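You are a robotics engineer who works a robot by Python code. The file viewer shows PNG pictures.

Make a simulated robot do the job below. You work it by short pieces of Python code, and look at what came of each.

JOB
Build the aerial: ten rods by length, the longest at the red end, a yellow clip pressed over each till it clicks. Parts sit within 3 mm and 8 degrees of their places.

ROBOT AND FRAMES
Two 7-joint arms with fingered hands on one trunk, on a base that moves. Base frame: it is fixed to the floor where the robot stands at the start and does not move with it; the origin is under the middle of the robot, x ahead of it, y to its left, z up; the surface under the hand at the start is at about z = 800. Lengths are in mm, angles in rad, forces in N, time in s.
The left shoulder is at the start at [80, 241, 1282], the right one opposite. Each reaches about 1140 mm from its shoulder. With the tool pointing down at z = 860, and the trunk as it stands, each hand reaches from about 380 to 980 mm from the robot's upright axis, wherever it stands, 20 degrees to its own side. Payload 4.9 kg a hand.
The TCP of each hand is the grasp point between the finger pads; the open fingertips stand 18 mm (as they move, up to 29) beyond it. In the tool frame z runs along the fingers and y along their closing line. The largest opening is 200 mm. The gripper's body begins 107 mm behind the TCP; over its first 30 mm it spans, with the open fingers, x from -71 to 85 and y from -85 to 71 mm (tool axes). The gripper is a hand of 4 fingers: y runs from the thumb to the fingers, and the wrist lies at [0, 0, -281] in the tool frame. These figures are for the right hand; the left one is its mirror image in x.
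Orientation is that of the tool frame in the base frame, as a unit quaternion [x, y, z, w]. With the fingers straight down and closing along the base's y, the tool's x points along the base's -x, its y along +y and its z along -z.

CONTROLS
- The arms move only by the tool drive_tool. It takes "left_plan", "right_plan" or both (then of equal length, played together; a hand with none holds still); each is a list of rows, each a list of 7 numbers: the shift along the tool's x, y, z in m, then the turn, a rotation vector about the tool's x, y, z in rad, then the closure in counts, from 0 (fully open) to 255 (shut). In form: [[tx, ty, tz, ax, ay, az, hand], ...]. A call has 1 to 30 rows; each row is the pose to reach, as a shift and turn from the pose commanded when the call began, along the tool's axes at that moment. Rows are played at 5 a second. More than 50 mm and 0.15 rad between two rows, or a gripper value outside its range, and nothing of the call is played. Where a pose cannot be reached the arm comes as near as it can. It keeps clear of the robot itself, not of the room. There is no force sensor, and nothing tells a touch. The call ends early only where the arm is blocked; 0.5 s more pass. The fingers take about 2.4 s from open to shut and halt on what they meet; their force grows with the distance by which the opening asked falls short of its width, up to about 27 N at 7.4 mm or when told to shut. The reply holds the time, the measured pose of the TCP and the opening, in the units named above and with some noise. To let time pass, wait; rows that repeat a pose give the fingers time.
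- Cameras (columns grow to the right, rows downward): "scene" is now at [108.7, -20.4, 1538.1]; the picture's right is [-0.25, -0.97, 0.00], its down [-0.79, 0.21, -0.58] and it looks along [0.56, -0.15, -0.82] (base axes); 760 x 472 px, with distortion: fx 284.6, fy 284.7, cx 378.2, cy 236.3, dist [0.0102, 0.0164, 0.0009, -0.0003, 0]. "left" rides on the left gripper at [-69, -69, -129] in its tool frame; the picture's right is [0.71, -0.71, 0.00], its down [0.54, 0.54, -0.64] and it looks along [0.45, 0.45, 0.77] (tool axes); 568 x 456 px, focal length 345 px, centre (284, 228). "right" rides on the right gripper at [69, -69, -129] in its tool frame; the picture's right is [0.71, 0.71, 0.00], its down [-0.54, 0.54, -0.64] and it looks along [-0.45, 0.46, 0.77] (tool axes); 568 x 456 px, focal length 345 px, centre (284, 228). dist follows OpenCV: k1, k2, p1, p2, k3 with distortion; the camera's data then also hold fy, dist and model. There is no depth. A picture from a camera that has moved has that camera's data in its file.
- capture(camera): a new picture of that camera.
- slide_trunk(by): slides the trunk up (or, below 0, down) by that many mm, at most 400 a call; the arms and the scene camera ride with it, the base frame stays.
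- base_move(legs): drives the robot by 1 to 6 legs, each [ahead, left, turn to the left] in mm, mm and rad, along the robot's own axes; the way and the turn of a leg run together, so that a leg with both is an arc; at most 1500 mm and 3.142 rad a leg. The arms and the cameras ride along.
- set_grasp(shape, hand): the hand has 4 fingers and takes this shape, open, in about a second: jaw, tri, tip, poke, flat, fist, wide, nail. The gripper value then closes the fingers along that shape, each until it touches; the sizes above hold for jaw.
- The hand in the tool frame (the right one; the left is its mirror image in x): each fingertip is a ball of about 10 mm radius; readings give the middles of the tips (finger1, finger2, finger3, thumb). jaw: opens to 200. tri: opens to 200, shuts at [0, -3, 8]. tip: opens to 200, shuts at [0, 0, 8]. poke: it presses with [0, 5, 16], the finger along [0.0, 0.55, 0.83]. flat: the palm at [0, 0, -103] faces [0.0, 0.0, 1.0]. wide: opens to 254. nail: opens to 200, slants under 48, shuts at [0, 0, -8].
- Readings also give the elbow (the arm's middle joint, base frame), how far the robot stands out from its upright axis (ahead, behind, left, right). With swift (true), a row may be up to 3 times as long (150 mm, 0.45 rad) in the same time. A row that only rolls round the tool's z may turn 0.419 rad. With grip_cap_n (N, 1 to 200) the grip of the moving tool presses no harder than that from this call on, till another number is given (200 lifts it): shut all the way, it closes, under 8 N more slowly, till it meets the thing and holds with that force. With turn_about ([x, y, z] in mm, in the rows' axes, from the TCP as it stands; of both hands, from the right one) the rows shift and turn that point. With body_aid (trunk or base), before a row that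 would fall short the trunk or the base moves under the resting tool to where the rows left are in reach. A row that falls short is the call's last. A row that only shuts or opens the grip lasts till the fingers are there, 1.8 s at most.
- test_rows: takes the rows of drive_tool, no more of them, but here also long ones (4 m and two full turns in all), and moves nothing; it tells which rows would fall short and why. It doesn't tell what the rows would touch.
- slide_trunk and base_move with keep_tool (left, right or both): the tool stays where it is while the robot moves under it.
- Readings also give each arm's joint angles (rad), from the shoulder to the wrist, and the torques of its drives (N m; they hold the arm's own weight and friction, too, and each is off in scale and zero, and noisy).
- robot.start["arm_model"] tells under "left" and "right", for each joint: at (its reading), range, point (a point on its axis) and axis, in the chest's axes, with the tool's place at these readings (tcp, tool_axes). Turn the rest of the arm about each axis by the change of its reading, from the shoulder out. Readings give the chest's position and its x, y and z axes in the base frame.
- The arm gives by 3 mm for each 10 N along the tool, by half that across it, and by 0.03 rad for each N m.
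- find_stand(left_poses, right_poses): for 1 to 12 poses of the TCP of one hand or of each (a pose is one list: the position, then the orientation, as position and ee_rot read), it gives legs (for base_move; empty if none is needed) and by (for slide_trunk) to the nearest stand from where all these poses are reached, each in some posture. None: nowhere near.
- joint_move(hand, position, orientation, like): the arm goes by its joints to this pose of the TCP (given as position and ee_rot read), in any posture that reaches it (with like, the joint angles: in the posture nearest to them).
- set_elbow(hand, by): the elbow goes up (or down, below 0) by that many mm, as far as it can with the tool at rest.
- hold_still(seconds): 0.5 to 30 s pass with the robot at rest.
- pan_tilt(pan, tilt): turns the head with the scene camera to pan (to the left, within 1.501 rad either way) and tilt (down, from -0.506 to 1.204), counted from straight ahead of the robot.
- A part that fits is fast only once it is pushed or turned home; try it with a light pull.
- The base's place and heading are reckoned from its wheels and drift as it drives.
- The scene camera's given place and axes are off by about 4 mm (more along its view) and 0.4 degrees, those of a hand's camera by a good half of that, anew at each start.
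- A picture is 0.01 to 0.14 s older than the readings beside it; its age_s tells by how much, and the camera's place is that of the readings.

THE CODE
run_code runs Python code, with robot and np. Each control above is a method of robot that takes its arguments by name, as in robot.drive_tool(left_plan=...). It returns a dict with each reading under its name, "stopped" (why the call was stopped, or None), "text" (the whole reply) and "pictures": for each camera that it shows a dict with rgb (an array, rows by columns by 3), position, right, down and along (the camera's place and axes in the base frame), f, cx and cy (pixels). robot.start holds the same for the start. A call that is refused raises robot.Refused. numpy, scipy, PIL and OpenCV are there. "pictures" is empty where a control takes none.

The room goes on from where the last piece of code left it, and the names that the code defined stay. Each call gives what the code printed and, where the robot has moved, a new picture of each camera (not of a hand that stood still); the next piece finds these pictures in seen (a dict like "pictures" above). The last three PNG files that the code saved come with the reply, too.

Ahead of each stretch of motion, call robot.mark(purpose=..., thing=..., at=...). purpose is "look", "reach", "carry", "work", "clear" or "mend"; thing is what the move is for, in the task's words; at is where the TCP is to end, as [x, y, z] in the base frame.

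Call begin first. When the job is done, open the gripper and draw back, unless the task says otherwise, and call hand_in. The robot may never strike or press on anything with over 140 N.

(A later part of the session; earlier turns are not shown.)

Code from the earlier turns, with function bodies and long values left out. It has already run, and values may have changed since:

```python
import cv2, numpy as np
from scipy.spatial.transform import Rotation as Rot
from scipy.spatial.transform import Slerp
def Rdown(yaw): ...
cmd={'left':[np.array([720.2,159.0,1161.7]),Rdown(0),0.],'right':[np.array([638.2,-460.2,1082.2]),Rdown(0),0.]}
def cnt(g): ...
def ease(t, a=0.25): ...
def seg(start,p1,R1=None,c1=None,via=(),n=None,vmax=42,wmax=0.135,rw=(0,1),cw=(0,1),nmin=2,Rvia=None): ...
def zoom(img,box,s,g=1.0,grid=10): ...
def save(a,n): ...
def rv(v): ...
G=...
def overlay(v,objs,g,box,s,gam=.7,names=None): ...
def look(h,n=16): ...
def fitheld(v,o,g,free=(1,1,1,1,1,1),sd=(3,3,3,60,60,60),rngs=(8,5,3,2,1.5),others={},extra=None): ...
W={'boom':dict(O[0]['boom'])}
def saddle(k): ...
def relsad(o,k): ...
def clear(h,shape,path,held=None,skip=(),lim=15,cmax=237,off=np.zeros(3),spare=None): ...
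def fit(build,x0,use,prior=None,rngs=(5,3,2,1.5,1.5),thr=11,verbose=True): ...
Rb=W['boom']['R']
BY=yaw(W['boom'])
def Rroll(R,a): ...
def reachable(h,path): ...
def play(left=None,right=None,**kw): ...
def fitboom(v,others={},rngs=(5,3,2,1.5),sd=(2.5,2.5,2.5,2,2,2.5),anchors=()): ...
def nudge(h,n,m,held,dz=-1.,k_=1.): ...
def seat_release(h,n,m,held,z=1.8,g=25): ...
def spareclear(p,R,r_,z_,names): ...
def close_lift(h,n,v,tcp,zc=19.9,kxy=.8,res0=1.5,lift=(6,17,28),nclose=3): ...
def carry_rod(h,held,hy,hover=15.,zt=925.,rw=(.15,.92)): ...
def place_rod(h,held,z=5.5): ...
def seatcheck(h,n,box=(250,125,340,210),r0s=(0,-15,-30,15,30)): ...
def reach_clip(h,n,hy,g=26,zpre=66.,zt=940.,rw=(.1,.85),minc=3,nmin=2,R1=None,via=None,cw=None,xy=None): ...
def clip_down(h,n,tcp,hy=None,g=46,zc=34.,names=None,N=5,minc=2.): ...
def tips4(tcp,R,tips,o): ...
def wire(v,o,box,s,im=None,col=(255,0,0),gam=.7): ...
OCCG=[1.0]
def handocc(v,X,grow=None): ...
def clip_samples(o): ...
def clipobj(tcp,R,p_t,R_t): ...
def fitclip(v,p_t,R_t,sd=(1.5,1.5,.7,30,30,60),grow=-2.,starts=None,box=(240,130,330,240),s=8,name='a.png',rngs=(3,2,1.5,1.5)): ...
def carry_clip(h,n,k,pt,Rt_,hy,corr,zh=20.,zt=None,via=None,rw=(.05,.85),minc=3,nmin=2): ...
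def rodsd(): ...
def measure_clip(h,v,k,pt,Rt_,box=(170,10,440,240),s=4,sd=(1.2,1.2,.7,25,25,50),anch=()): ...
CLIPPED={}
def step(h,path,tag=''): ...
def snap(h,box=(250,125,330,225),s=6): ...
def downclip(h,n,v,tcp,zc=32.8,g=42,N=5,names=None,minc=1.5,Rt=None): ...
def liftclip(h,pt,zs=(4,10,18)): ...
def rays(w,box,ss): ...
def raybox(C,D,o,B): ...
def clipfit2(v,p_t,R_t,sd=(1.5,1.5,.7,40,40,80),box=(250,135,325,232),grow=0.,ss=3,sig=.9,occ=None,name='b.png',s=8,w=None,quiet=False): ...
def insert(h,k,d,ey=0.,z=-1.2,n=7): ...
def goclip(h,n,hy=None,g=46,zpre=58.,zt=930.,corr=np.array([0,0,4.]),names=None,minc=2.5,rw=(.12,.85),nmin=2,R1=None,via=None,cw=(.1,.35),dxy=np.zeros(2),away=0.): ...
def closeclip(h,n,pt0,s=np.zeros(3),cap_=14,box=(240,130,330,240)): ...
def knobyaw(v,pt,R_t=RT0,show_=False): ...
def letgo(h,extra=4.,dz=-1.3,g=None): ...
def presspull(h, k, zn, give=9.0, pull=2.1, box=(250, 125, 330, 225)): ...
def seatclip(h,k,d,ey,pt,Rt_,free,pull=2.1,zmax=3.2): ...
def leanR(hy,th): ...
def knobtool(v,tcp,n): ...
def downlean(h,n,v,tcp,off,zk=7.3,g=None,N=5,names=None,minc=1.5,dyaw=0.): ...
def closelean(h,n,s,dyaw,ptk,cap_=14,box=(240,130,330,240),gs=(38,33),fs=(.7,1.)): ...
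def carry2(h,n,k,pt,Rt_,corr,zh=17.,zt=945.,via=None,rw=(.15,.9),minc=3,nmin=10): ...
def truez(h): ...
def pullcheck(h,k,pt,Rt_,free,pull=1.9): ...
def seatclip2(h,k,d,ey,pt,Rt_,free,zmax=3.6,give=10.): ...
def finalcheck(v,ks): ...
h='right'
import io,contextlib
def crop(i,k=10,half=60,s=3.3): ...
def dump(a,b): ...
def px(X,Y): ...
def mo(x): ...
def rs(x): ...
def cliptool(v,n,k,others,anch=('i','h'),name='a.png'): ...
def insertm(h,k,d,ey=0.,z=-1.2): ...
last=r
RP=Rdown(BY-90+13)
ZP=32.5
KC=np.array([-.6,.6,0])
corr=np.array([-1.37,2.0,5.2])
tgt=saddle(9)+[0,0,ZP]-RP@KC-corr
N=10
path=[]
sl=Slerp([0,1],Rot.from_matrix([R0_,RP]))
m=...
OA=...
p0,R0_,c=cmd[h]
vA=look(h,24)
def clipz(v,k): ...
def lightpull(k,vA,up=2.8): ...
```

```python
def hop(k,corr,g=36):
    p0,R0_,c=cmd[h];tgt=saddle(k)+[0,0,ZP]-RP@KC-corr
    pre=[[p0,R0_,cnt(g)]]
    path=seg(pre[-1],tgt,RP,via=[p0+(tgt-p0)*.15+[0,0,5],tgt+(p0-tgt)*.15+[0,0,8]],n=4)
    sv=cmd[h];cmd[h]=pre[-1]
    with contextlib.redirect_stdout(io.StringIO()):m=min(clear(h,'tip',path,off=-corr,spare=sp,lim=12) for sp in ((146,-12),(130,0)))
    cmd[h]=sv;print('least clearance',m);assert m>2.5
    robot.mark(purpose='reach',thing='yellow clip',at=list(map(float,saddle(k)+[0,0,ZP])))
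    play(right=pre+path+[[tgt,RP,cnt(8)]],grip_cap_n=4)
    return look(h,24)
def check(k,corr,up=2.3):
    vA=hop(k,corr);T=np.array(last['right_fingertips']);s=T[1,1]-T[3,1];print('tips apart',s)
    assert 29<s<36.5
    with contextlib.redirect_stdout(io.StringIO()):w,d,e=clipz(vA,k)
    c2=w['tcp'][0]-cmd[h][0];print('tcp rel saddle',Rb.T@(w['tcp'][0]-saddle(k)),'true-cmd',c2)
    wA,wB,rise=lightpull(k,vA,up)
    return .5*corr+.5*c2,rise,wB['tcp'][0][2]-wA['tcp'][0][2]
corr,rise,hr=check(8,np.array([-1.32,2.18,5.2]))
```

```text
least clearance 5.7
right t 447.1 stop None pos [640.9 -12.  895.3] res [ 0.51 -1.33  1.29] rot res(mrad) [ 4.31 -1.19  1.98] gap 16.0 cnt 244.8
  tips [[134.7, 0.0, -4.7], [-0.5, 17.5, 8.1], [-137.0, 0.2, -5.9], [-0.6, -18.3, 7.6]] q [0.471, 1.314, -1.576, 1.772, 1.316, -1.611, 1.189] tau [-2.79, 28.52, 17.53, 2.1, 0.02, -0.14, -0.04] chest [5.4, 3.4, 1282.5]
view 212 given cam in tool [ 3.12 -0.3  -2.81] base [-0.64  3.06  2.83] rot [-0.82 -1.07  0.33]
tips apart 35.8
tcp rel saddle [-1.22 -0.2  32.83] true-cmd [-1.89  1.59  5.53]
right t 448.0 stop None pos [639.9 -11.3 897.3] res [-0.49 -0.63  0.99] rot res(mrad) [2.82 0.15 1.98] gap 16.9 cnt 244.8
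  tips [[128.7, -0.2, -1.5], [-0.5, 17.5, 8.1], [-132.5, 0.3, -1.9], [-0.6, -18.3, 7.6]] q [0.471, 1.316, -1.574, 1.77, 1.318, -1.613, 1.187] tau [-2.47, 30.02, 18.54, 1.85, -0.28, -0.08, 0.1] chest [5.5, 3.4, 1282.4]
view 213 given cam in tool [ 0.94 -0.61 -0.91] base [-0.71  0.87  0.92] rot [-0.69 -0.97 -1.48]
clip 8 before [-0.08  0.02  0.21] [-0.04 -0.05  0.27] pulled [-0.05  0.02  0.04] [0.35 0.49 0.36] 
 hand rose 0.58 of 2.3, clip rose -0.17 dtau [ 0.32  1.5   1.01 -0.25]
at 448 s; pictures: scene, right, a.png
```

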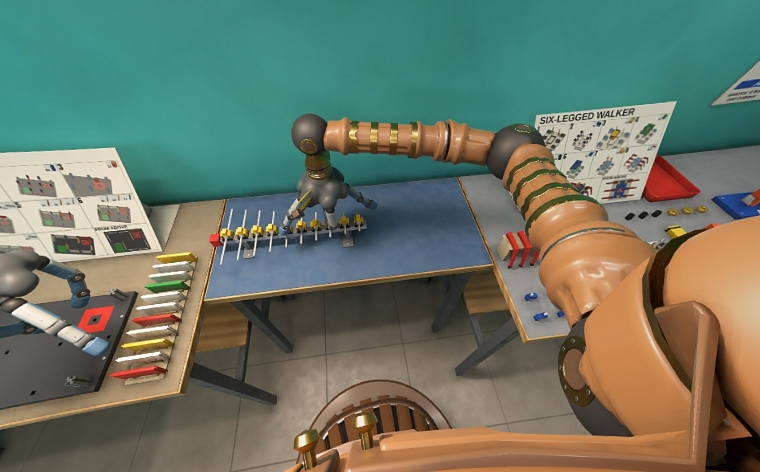

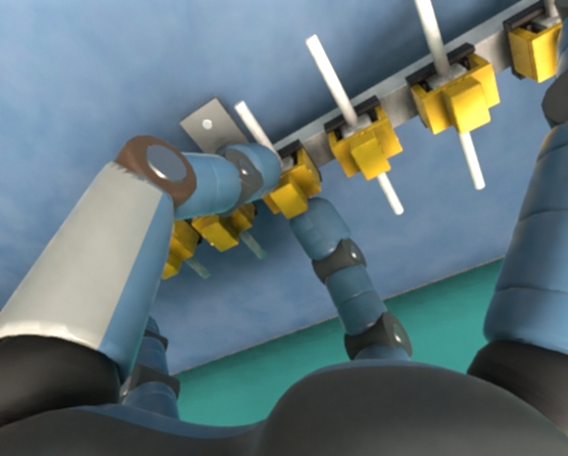

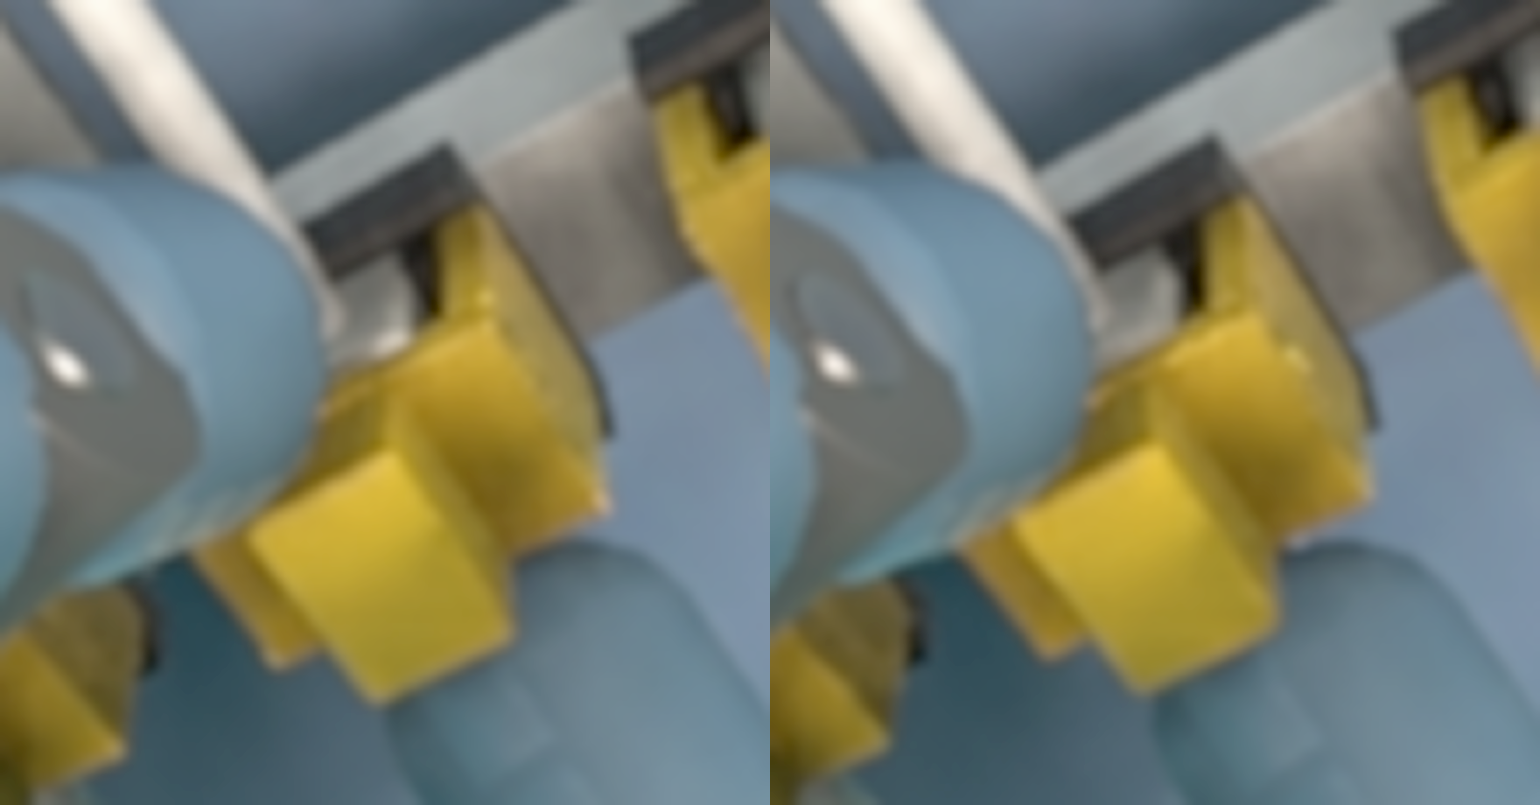

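```python
import shutil
from PIL import Image
outs=[]
for k in (7,6,5):
    corr,rise,hr=check(k,corr,up=2.6)
    outs.append(np.array(Image.open('a.png').convert('RGB').resize((990,518))))
    if rise>.7 or hr>1.6:print('LOOK AT',k);break
save(np.vstack(outs),'a.png')
```

```text
least clearance 5.7
right t 450.8 stop None pos [644.8  31.3 896.2] res [-0.96 -0.05  2.36] rot res(mrad) [ 4.31 -1.19  1.98] gap 11.3 cnt 244.8
  tips [[146.3, -0.2, -13.4], [0.6, 18.2, 9.1], [-146.1, 0.5, -13.1], [-0.3, -18.0, 9.7]] q [0.377, 1.309, -1.552, 1.7, 1.309, -1.616, 1.206] tau [-2.62, 29.19, 17.23, 1.38, -0.35, 0.15, 0.11] chest [4.9, 3.5, 1282.6]
view 214 given cam in tool [ 0.06  0.07 -0.33] base [0.06 0.06 0.33] rot [-1.25 -1.24 -0.78]
tips apart 36.2
tcp rel saddle [-1.59  0.09 33.31] true-cmd [-2.51  1.63  6.18]
right t 451.7 stop None pos [645.   31.5 896.5] res [-0.76  0.15  0.06] rot res(mrad) [1.34 1.49 1.98] gap 13.3 cnt 244.8
  tips [[128.3, -0.2, -0.5], [-0.2, 16.5, 7.8], [-131.6, 0.0, -2.6], [-0.5, -17.4, 9.4]] q [0.377, 1.318, -1.56, 1.7, 1.318, -1.607, 1.211] tau [-2.69, 30.66, 19.86, 2.12, -0.5, -0.01, 0.24] chest [5.5, 3.6, 1282.8]
view 215 given cam in tool [-0.19 -0.31 -0.21] base [-0.28 -0.22  0.21] rot [ 1.21 -3.65 -1.66]
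clip 7 before [0.   0.08 0.45] [0.87 0.21 0.54] pulled [0.02 0.08 0.25] [0.63 0.01 0.7 ] 
 hand rose 0.28 of 2.6, clip rose -0.20 dtau [-0.07  1.47  2.63  0.74]
least clearance 5.7
right t 454.9 stop None pos [651.4  73.6 894.1] res [0.1  0.4  0.66] rot res(mrad) [ 4.31 -1.19  1.98] gap 14.8 cnt 244.8
  tips [[135.3, 0.5, -4.6], [-0.8, 17.1, 8.3], [-134.8, 0.0, -4.2], [0.1, -17.4, 7.9]] q [0.281, 1.312, -1.538, 1.616, 1.311, -1.609, 1.218] tau [-2.68, 29.69, 17.45, 1.5, -0.38, -0.07, 0.0] chest [5.1, 3.8, 1282.9]
view 216 given cam in tool [ 0.77 -0.86 -1.83] base [-0.94  0.66  1.83] rot [-0.8   0.06 -1.63]
tips apart 34.5
tcp rel saddle [-0.87  0.61 32.18] true-cmd [-2.18  1.94  5.45]
right t 455.8 stop None pos [652.   73.6 896.5] res [0.7  0.4  0.46] rot res(mrad) [2.82 0.15 1.98] gap 14.5 cnt 244.8
  tips [[131.2, -0.6, -1.6], [0.0, 17.1, 8.3], [-130.8, 0.7, -1.9], [0.7, -17.8, 8.7]] q [0.281, 1.312, -1.536, 1.618, 1.311, -1.611, 1.22] tau [-2.57, 32.42, 18.45, 2.23, -0.28, -0.11, 0.06] chest [5.7, 3.9, 1282.9]
view 217 given cam in tool [ 0.64 -1.55  0.79] base [-1.61  0.47 -0.78] rot [ 0.72 -1.84 -1.77]
clip 6 before [0.04 0.17 0.26] [ 0.33 -1.41  0.63] pulled [0.05 0.07 0.15] [0.3  0.28 0.59] 
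 hand rose 0.84 of 2.6, clip rose -0.11 dtau [0.11 2.73 1.   0.73]
least clearance 5.7
right t 459.0 stop None pos [655.6 114.  895.5] res [-0.85 -0.84  1.9 ] rot res(mrad) [ 4.31 -1.19  1.98] gap 18.3 cnt 244.8
  tips [[134.8, -0.9, -4.4], [0.3, 17.1, 7.1], [-135.7, 0.0, -3.8], [-0.2, -17.3, 8.3]] q [0.187, 1.323, -1.524, 1.527, 1.318, -1.599, 1.225] tau [-3.28, 33.19, 17.91, 2.25, -0.46, -0.23, 0.1] chest [5.1, 3.7, 1282.3]
view 218 given cam in tool [ 2.13  0.39 -0.72] base [0.16 2.16 0.73] rot [-1.45 -0.27 -2.51]
tips apart 34.400000000000006
tcp rel saddle [-0.85  0.56 32.15] true-cmd [-2.24  1.97  5.26]
right t 459.9 stop None pos [656.3 116.4 896.4] res [-0.15  1.56  0.2 ] rot res(mrad) [ 4.31 -1.19  1.98] gap 17.4 cnt 244.8
  tips [[127.6, -0.1, 0.5], [0.3, 17.1, 7.1], [-128.8, 0.2, -0.4], [-0.2, -17.3, 8.3]] q [0.187, 1.325, -1.522, 1.529, 1.319, -1.602, 1.225] tau [-2.15, 35.65, 19.05, 2.65, -0.24, -0.23, 0.02] chest [5.4, 3.7, 1282.3]
view 219 given cam in tool [-0.59 -1.31 -1.73] base [-1.24 -0.74  1.73] rot [-1.15 -0.69 -0.2 ]
clip 5 before [-0.02 -0.01  0.09] [1.   0.95 0.28] pulled [-0.03  0.03  0.15] [ 1.51 -0.14  0.44] 
 hand rose 2.06 of 2.6, clip rose 0.07 dtau [1.13 2.46 1.14 0.4 ]
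LOOK AT 5
at 460 s; pictures: scene, right, a.png
```

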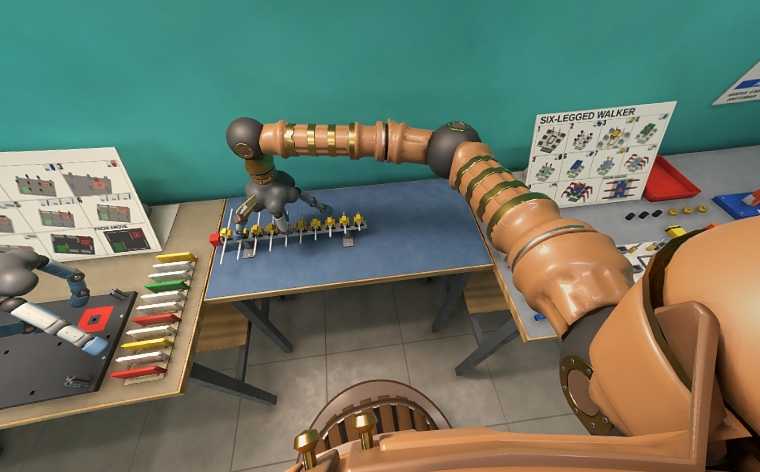

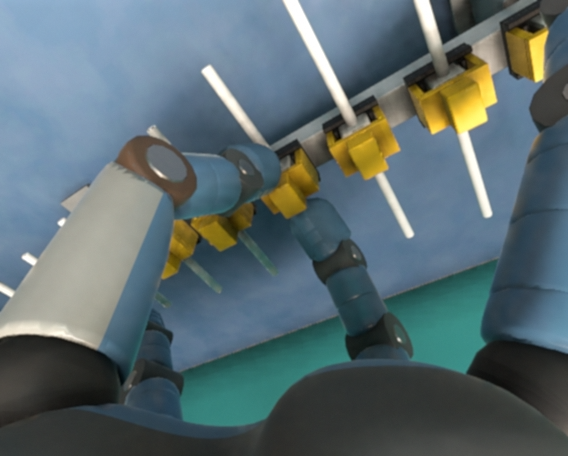

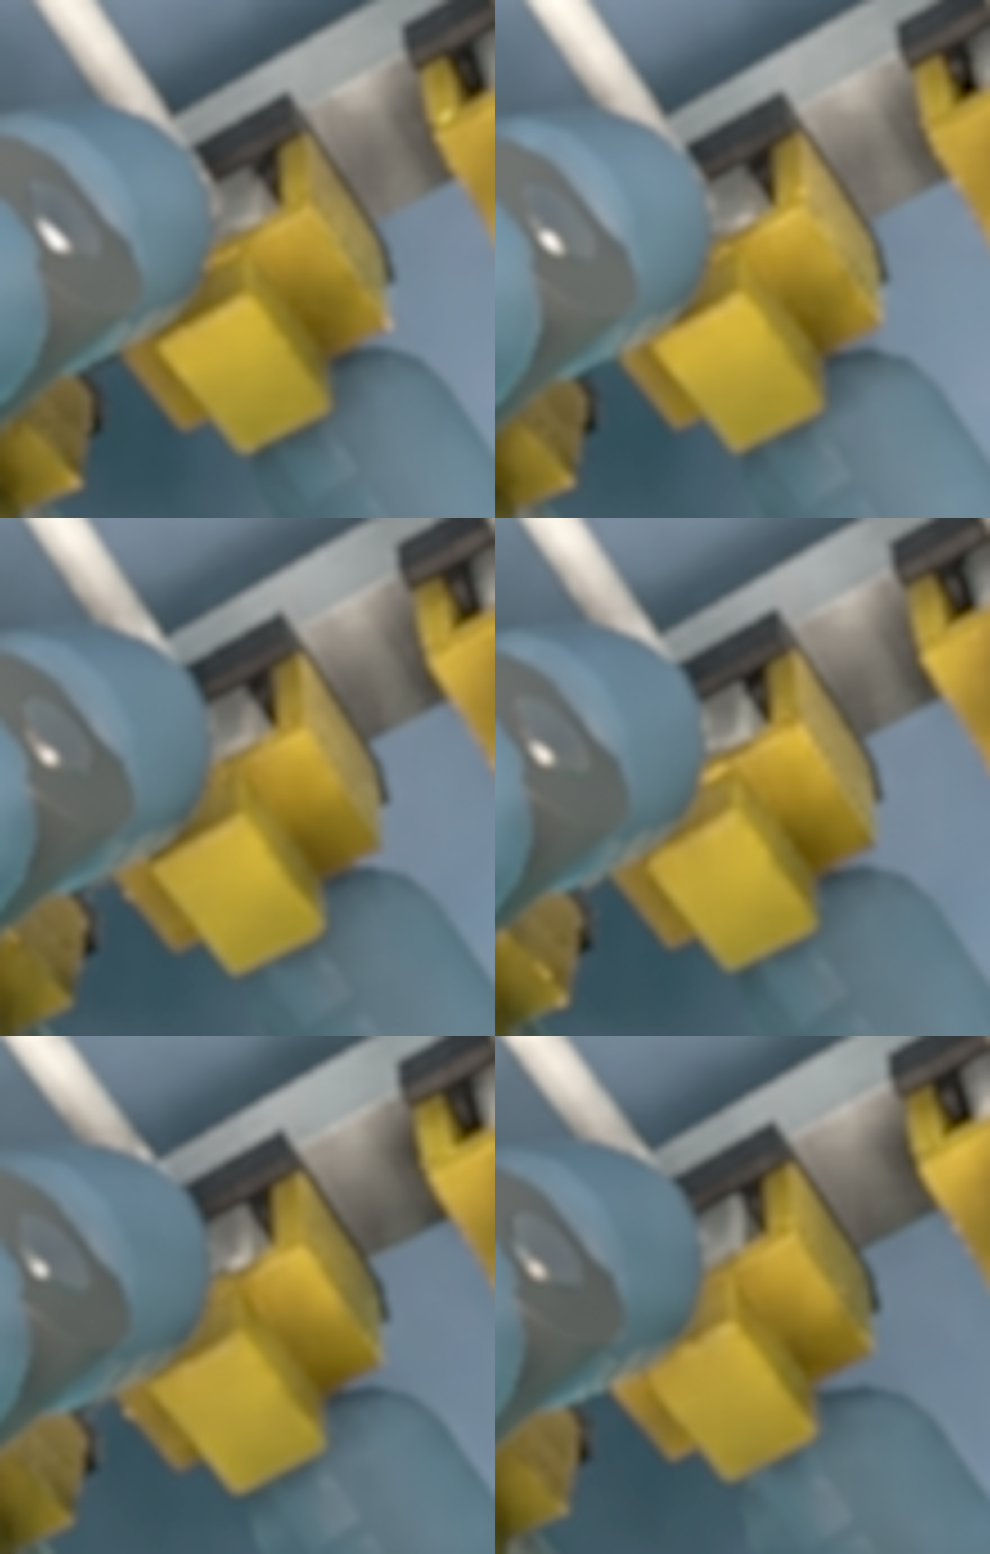

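```python
outs=[]
for k in (4,3,2):
    corr,rise,hr=check(k,corr,up=2.6)
    outs.append(np.array(Image.open('a.png').convert('RGB').resize((990,518))))
    if rise>.7:print('LOOK AT',k);break
save(np.vstack(outs),'a.png')
```

```text
least clearance 5.9
right t 463.4 stop None pos [661.  156.8 894.7] res [-0.6   0.29  0.92] rot res(mrad) [2.82 0.15 1.98] gap 16.3 cnt 244.8
  tips [[137.6, 0.0, -6.0], [0.3, 17.1, 7.1], [-135.0, 0.1, -5.1], [-0.1, -18.0, 8.9]] q [0.089, 1.333, -1.511, 1.424, 1.325, -1.588, 1.218] tau [-1.93, 34.63, 17.41, 0.56, -0.84, -0.04, 0.03] chest [4.8, 3.9, 1282.5]
view 220 given cam in tool [ 0.59 -1.05 -2.01] base [-1.11  0.47  2.02] rot [-1.02  0.   -0.21]
tips apart 35.1
tcp rel saddle [-1.04  0.37 32.78] true-cmd [-2.5   1.87  5.72]
right t 464.3 stop None pos [661.5 156.2 898.7] res [-0.1  -0.31  2.32] rot res(mrad) [2.82 0.15 1.98] gap 17.0 cnt 244.8
  tips [[126.9, 0.2, 0.1], [0.3, 18.0, 8.5], [-126.9, 0.0, 0.0], [-0.3, -16.7, 8.3]] q [0.089, 1.335, -1.508, 1.424, 1.326, -1.59, 1.218] tau [-2.78, 34.49, 17.86, 1.43, -0.25, -0.08, 0.12] chest [5.2, 3.9, 1282.5]
view 221 given cam in tool [ 0.98 -0.01 -0.11] base [-0.11  0.97  0.12] rot [-1.15 -1.92 -2.44]
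clip 4 before [0.02 0.04 0.25] [0.56 0.64 0.27] pulled [0.24 0.26 2.56] [1.52 1.46 0.64] 
 hand rose 2.21 of 2.6, clip rose 2.31 dtau [-0.85 -0.14  0.45  0.87]
LOOK AT 4
at 464 s; pictures: scene, right, a.png
```

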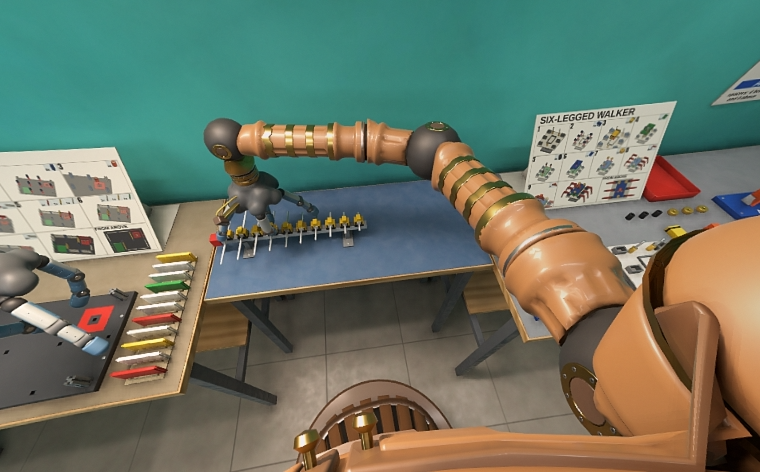

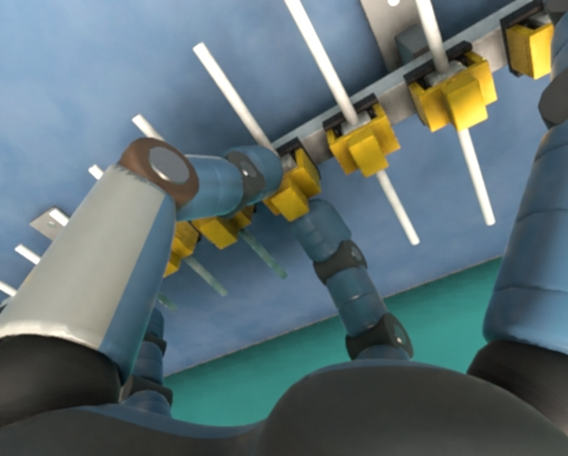

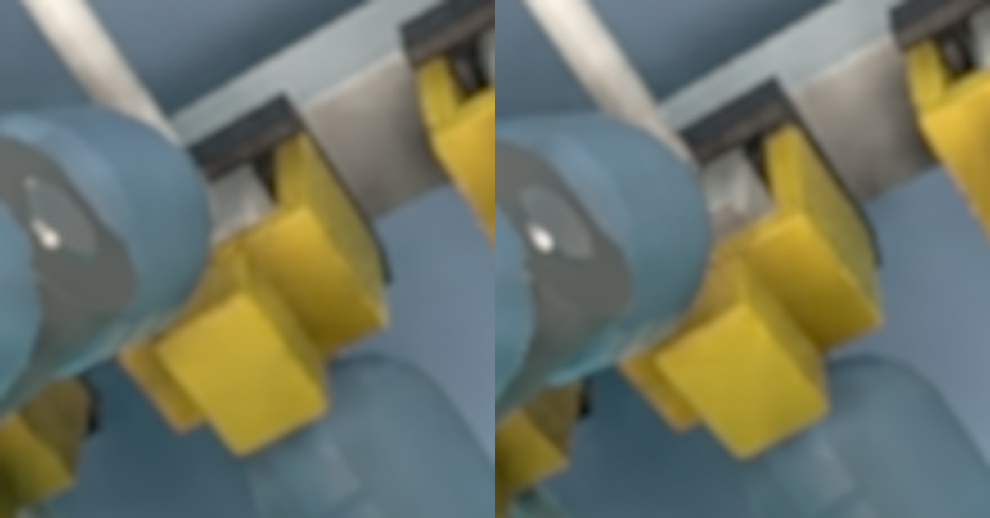

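```python
k=4;p0,R0_,c=cmd[h];P4=p0.copy()
robot.mark(purpose='mend',thing='yellow clip',at=list(map(float,saddle(4)+[0,0,ZP+9])))
play(right=[[p0+[0,0,z],R0_,c] for z in (2.5,5,6.5)])
v=look(h,24)
Wd=dict(W['d']);W['d']=dict(Wd,p=saddle(4)+[0,0,9.2]);OA['d']=W['d']
w,d,e=clipz(v,4)
oth=dict({a:b for a,b in OA.items() if a!='d'},boom=W['boom'])
o=fitheld(w,W['d'],G,sd=(1.5,1.5,1.5,60,60,80),rngs=(5,3,2,1.5),others=oth);print(relsad(o,4),fit.sd)
print('tcp rel saddle',Rb.T@(w['tcp'][0]-saddle(4)),'true-cmd',w['tcp'][0]-cmd[h][0])
OCCG[0]=-1;save(overlay(w,dict(oth,o=o),G,(225,105,365,245),7),'a.png');OCCG[0]=1.
```

```text
right t 465.3 stop None pos [662.  155.7 903.9] res [ 0.4  -0.81  1.02] rot res(mrad) [ 4.31 -1.19  1.98] gap 15.9 cnt 244.8
  tips [[131.0, 0.3, -2.1], [0.3, 18.0, 8.5], [-131.2, 1.0, -1.7], [-0.3, -16.7, 8.3]] q [0.091, 1.34, -1.501, 1.431, 1.33, -1.599, 1.222] tau [-2.8, 33.92, 17.67, 3.08, 0.09, -0.3, 0.12] chest [5.3, 4.0, 1282.5]
view 222 given cam in tool [ 0.65 -2.58 -0.53] base [-2.64  0.36  0.53] rot [-2.06 -1.13 -0.82]
  fit: [(0, 'o', 53, 0.17)]
(array([-0.16,  0.4 ,  9.09]), array([2.7 , 3.16, 0.07])) [ 0.76  0.34  1.06  9.48 19.7  12.98]
tcp rel saddle [-0.57  0.18 41.35] true-cmd [-2.07  1.62  5.18]
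at 465 s; pictures: scene, right, a.png
```

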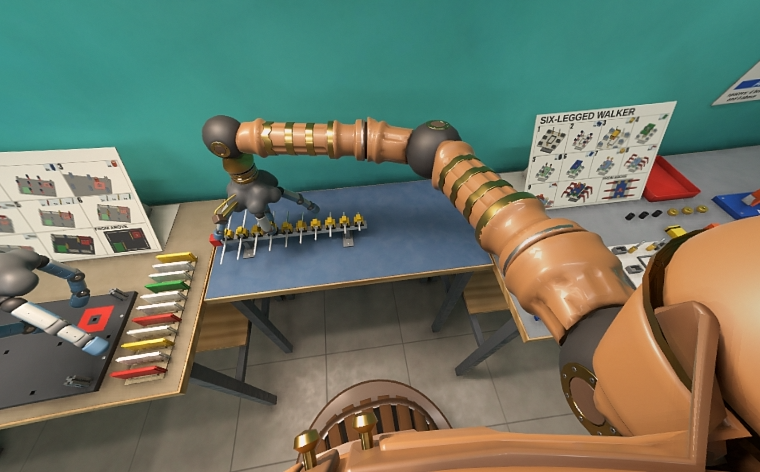

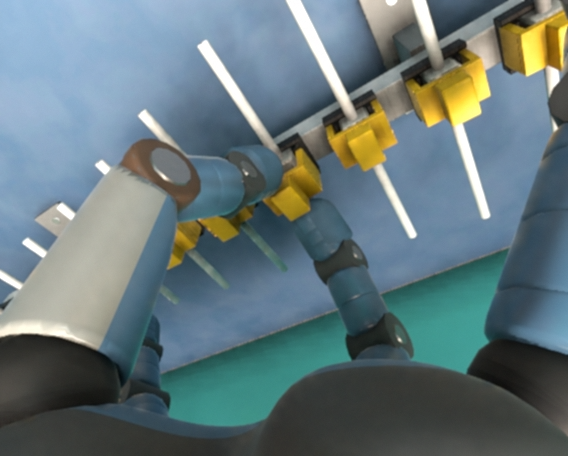

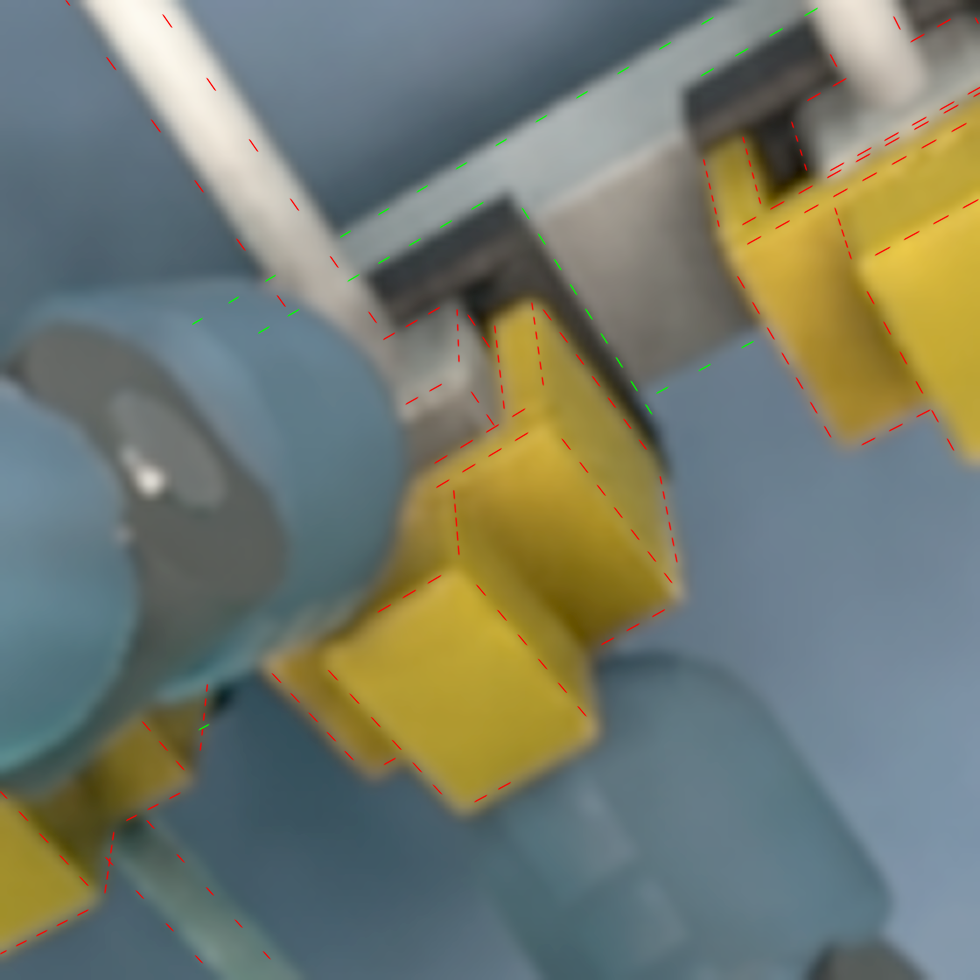

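```python
p0,R0_,c=cmd[h];ptl=w['tcp'][1].T@(o['p']-w['tcp'][0]);foot=p0+R0_@ptl;print(ptl)
path=[]
for f,z in ((.6,.8),(1,2.6),(1,5),(1,7.2),(1,8.6),(1,9.4)):
    R1=Rb@rv(np.radians([0,-2.0*f,-2.1*f]))@Rb.T@R0_
    path.append([foot+Rb@[.1*f,-.35*f,-z]-R1@ptl,R1,c])
robot.mark(purpose='mend',thing='yellow clip',at=list(map(float,saddle(4)+[0,0,ZP])))
play(right=path);v=look(h,24)
W['d']=Wd;OA['d']=Wd
w,d,e=clipz(v,4)
o=fitheld(w,W['d'],G,sd=(1.,1.,2.5,60,60,60),rngs=(5,3,2,1.5),others=oth);print(relsad(o,4),fit.sd,'tight',d,e)
print('tcp rel saddle',Rb.T@(w['tcp'][0]-saddle(4)),'true-cmd',w['tcp'][0]-cmd[h][0])
OCCG[0]=-1;save(overlay(w,dict(oth,o=o),G,(225,105,365,245),7),'a.png');OCCG[0]=1.
```

```text
[ 0.    0.41 32.27]
right t 466.6 stop None pos [661.2 157.6 896.6] res [0.66 1.28 3.16] rot res(mrad) [3.   3.39 6.12] gap 16.3 cnt 244.8
  tips [[131.0, 0.3, -2.1], [0.4, 16.7, 6.5], [-131.2, 1.0, -1.7], [-0.3, -16.7, 8.3]] q [0.094, 1.346, -1.527, 1.452, 1.307, -1.578, 1.278] tau [-2.86, 32.79, 16.38, 0.66, -0.52, -0.17, 0.0] chest [5.0, 3.3, 1281.4]
view 223 given cam in tool [-0.84 -1.57 -1.32] base [-1.54 -0.95  1.28] rot [-1.96 -2.08 -0.39]
  fit: [(0, 'o', 54, 0.13)]
(array([ 0.05, -0.08,  1.42]), array([ 1.24,  1.41, -1.9 ])) [ 0.68  0.34  1.04  8.66 17.95 11.59] tight [-0.   -0.04  1.52] [ 1.24  1.26 -1.87]
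tcp rel saddle [-1.43  0.54 33.57] true-cmd [-1.81  2.27  6.84]
at 467 s; pictures: scene, right, a.png
```

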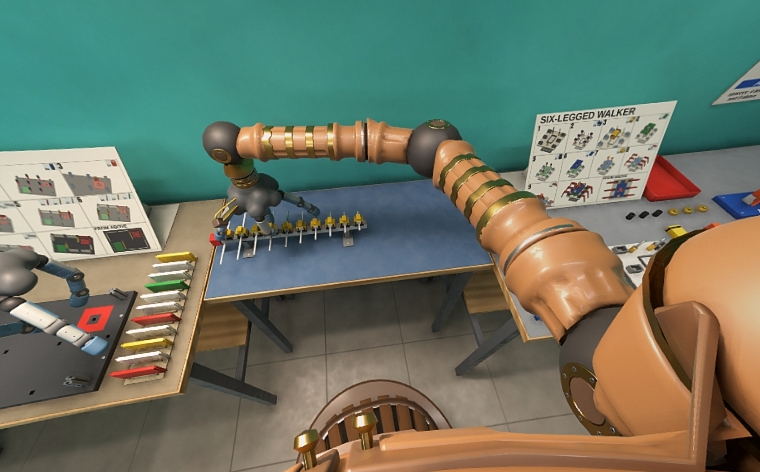

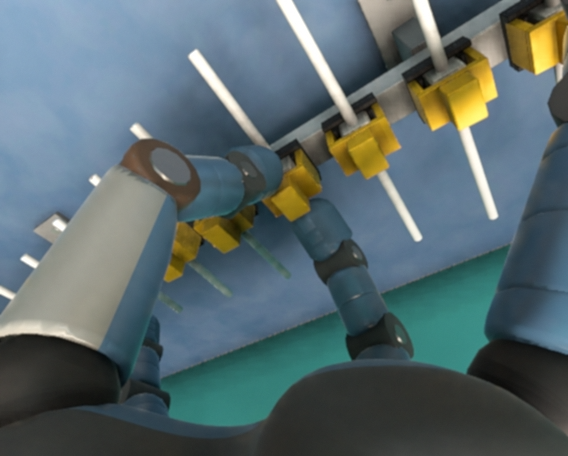

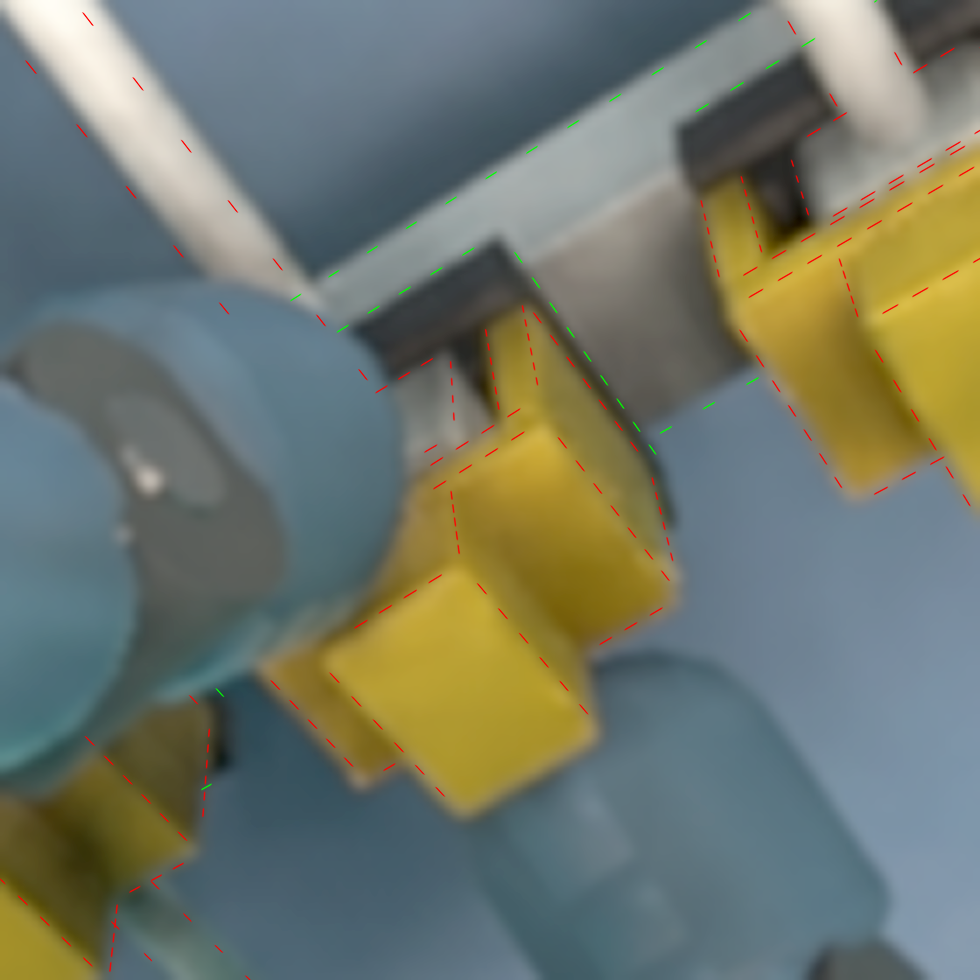

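```python
p0,R0_,c=cmd[h];z1=w['tcp'][0][2];free=5.4
zs=np.linspace(p0[2],z1-1.2-free-9.5,5)[1:]
off=p0-w['tcp'][0]
for sp in ((130,0),(122,4),(115,7)):clear(h,'tip',[[p0+[0,0,-3],R0_,c]],off=off,spare=sp,skip=('d',))
robot.mark(purpose='work',thing='yellow clip',at=list(map(float,saddle(4)+[0,0,ZP])))
play(right=[[p0,R0_,cnt(5)]]+[[np.r_[p0[:2],z],R0_,cnt(5)] for z in zs],grip_cap_n=24)
print(last['right_joint torques'])
v=look(h,24);w,d,e=clipz(v,4);print('clip',d,e)
print('tcp rel saddle',Rb.T@(w['tcp'][0]-saddle(4)),'true-cmd',w['tcp'][0]-cmd[h][0])
save(zoom(v['rgb'],(225,105,365,245),7,.7),'a.png')
```

```text
right rows 1 clearance {'boom': (8.0, 0, (0, -17, 8)), 'C': (10.2, 0, (130, 0, 0)), 'G': (12.1, 0, (-130, 0, 0)), 'J': (1.8, 0, (0, 17, 8)), 'a': (7.3, 0, (130, 0, 0)), 'g': (4.8, 0, (-130, 0, 0))}
right rows 1 clearance {'boom': (8.0, 0, (0, -17, 8)), 'C': (6.8, 0, (122, 0, 4)), 'G': (8.8, 0, (-122, 0, 4)), 'J': (1.8, 0, (0, 17, 8)), 'a': (5.3, 0, (120, 0, 0)), 'g': (3.0, 0, (-122, 0, 4))}
right rows 1 clearance {'boom': (8.0, 0, (0, -17, 8)), 'C': (7.3, 0, (115, 0, 7)), 'G': (7.2, 0, (-115, 0, 7)), 'J': (1.8, 0, (0, 17, 8)), 'a': (4.6, 0, (115, 0, 7)), 'b': (11.3, 0, (115, 0, 7)), 'f': (9.5, 0, (-115, 0, 7)), 'g': (3.1, 0, (-115, 0, 7))}
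right t 468.1 stop None pos [659.8 156.2 892.3] res [-0.74 -0.12  8.12] rot res(mrad) [4.36 4.85 6.14] gap 17.7 cnt 248.6
  tips [[119.0, -0.6, 5.3], [-1.2, 14.7, 5.0], [-115.7, 0.2, 6.1], [0.2, -15.3, 6.6]] q [0.093, 1.337, -1.525, 1.445, 1.306, -1.574, 1.272] tau [-2.36, 24.77, 10.53, -1.3, -0.93, 0.41, 0.03] chest [2.6, 3.1, 1279.3]
[-2.36, 24.77, 10.53, -1.3, -0.93, 0.41, 0.03]
view 224 given cam in tool [ 1.29 -0.85 -2.7 ] base [-1.02  1.22  2.68] rot [ 0.76  0.18 -2.5 ]
clip [-0.04 -0.02 -0.12] [ 1.91 -0.81 -0.05]
tcp rel saddle [-2.44  0.73 30.38] true-cmd [-2.79  2.59 12.91]
at 468 s; pictures: scene, right, a.png
```

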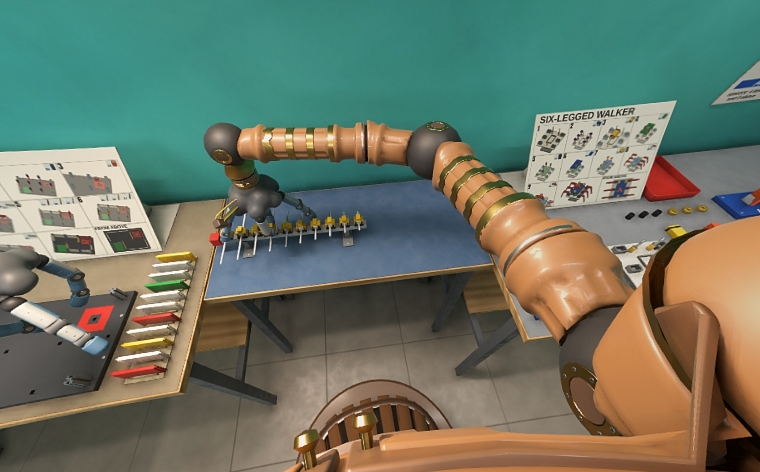

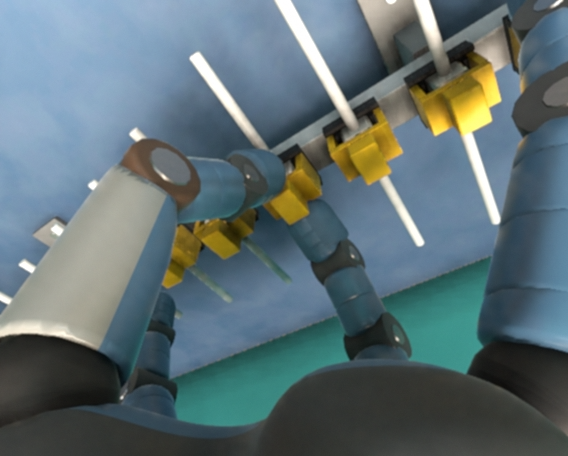

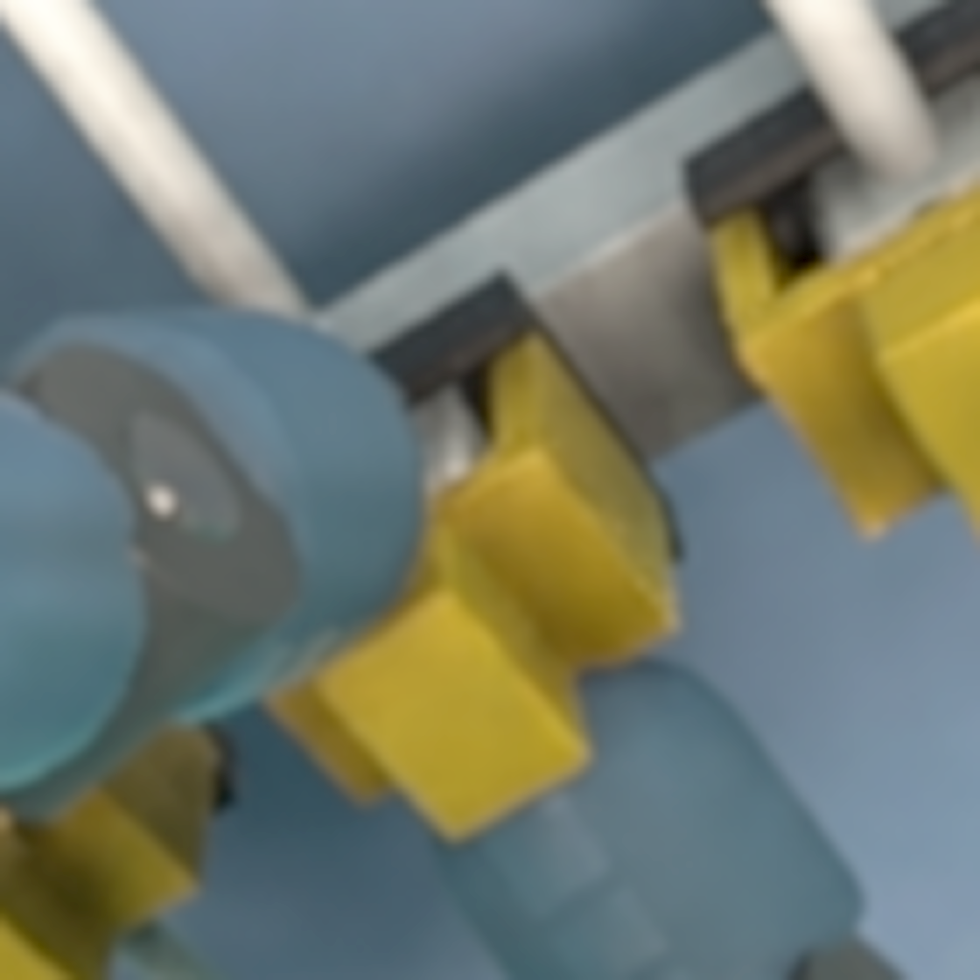

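```python
p0,R0_,c=cmd[h];zs0=saddle(4)[2];print(p0[2]-zs0)
robot.mark(purpose='work',thing='yellow clip',at=list(map(float,saddle(4)+[0,0,ZP])))
play(right=[[np.r_[p0[:2],zs0+z],R0_,c] for z in (21,24,25.2)]);print(last['right_joint torques'])
v=look(h,24);w,d,e=clipz(v,4);print('clip',d,e)
print('tcp rel saddle',Rb.T@(w['tcp'][0]-saddle(4)),'true-cmd',w['tcp'][0]-cmd[h][0])
save(zoom(v['rgb'],(225,105,365,245),7,.7),'a.png')
```

```text
17.472464895911912
right t 469.0 stop None pos [659.7 155.8 894.6] res [-0.84 -0.52  2.69] rot res(mrad) [2.9  6.21 6.11] gap 17.5 cnt 248.6
  tips [[119.0, -0.6, 5.3], [-1.2, 14.7, 5.0], [-115.7, 0.2, 6.1], [0.2, -15.3, 6.6]] q [0.093, 1.339, -1.524, 1.447, 1.306, -1.581, 1.274] tau [-1.88, 34.57, 16.93, 0.72, -0.92, 0.12, 0.18] chest [4.0, 3.9, 1281.0]
[-1.88, 34.57, 16.93, 0.72, -0.92, 0.12, 0.18]
view 225 given cam in tool [ 1.6  -0.86 -0.69] base [-1.    1.54  0.66] rot [-1.33 -0.09  0.79]
clip [0.05 0.06 0.17] [ 2.14 -1.49  0.23]
tcp rel saddle [-1.9   0.74 30.98] true-cmd [-2.26  2.53  5.78]
at 469 s; pictures: scene, a.png
```

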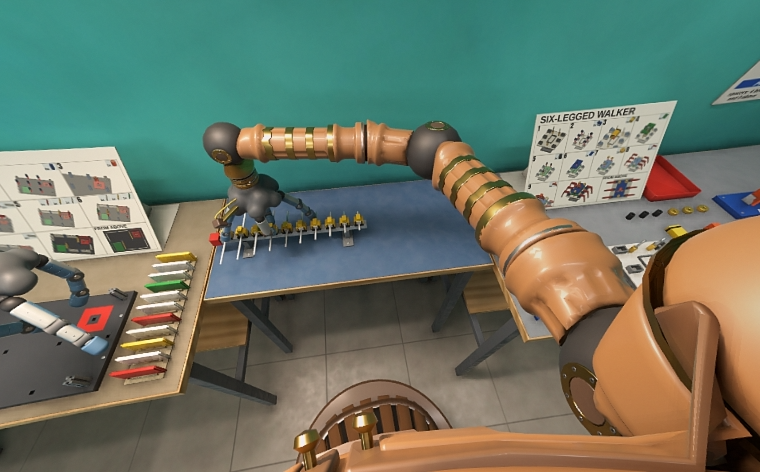

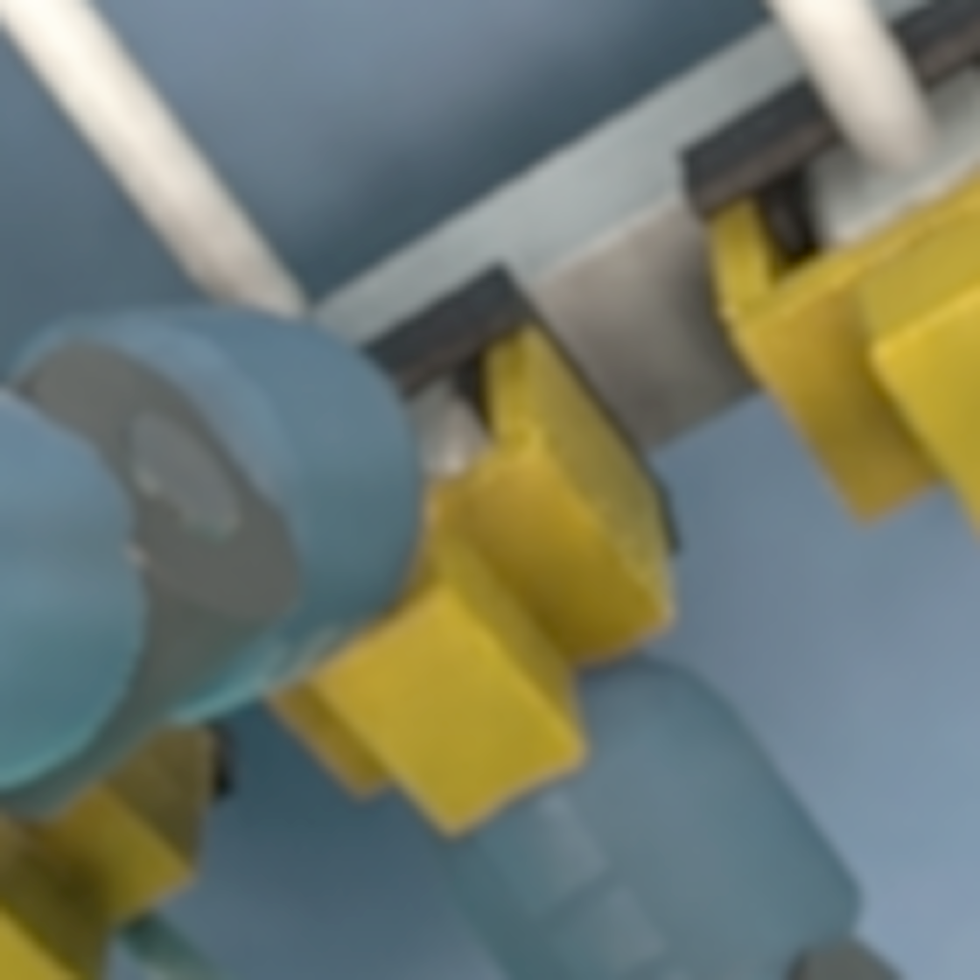

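```python
p0,R0_,c=cmd[h];vA=v;wA,dA,eA=w,d,e;tA=np.array(last['right_joint torques'])
robot.mark(purpose='work',thing='yellow clip',at=list(map(float,saddle(4)+[0,0,ZP])))
play(right=[[p0+[0,0,z],R0_,c] for z in (.3,1.2,2.0)],grip_cap_n=4)
vB=look(h,24);wB,dB,eB=clipz(vB,4)
print('before',dA,eA,'pulled',dB,eB,'\n hand rose %.2f of 2.0, clip rose %.2f'%(wB['tcp'][0][2]-wA['tcp'][0][2],dB[2]-dA[2]),'dtau',(np.array(last['right_joint torques'])-tA)[:4],'true-cmd',wB['tcp'][0]-cmd[h][0])
save(np.hstack([zoom(x['rgb'],(235,120,345,235),7,.7) for x in (vA,vB)]),'a.png')
```

```text
right t 470.1 stop None pos [661.2 156.1 894.7] res [ 0.66 -0.22  0.79] rot res(mrad) [1.68 1.92 3.27] gap 17.4 cnt 248.6
  tips [[116.8, 0.2, 5.6], [-1.3, 16.0, 7.1], [-115.0, 0.2, 5.7], [-0.3, -17.1, 8.5]] q [0.093, 1.34, -1.524, 1.45, 1.302, -1.581, 1.276] tau [-2.3, 35.07, 18.5, 2.27, -0.77, 0.22, 0.2] chest [4.3, 4.1, 1281.2]
view 226 given cam in tool [ 0.32 -0.78 -1.1 ] base [-0.83  0.26  1.08] rot [-0.12  1.1   1.38]
before [0.05 0.06 0.17] [ 2.14 -1.49  0.23] pulled [-0.06  0.03  0.22] [1.44 0.78 0.22] 
 hand rose 1.29 of 2.0, clip rose 0.05 dtau [-0.42  0.5   1.57  1.55] true-cmd [-1.69  2.32  5.07]
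at 470 s; pictures: scene, a.png
```

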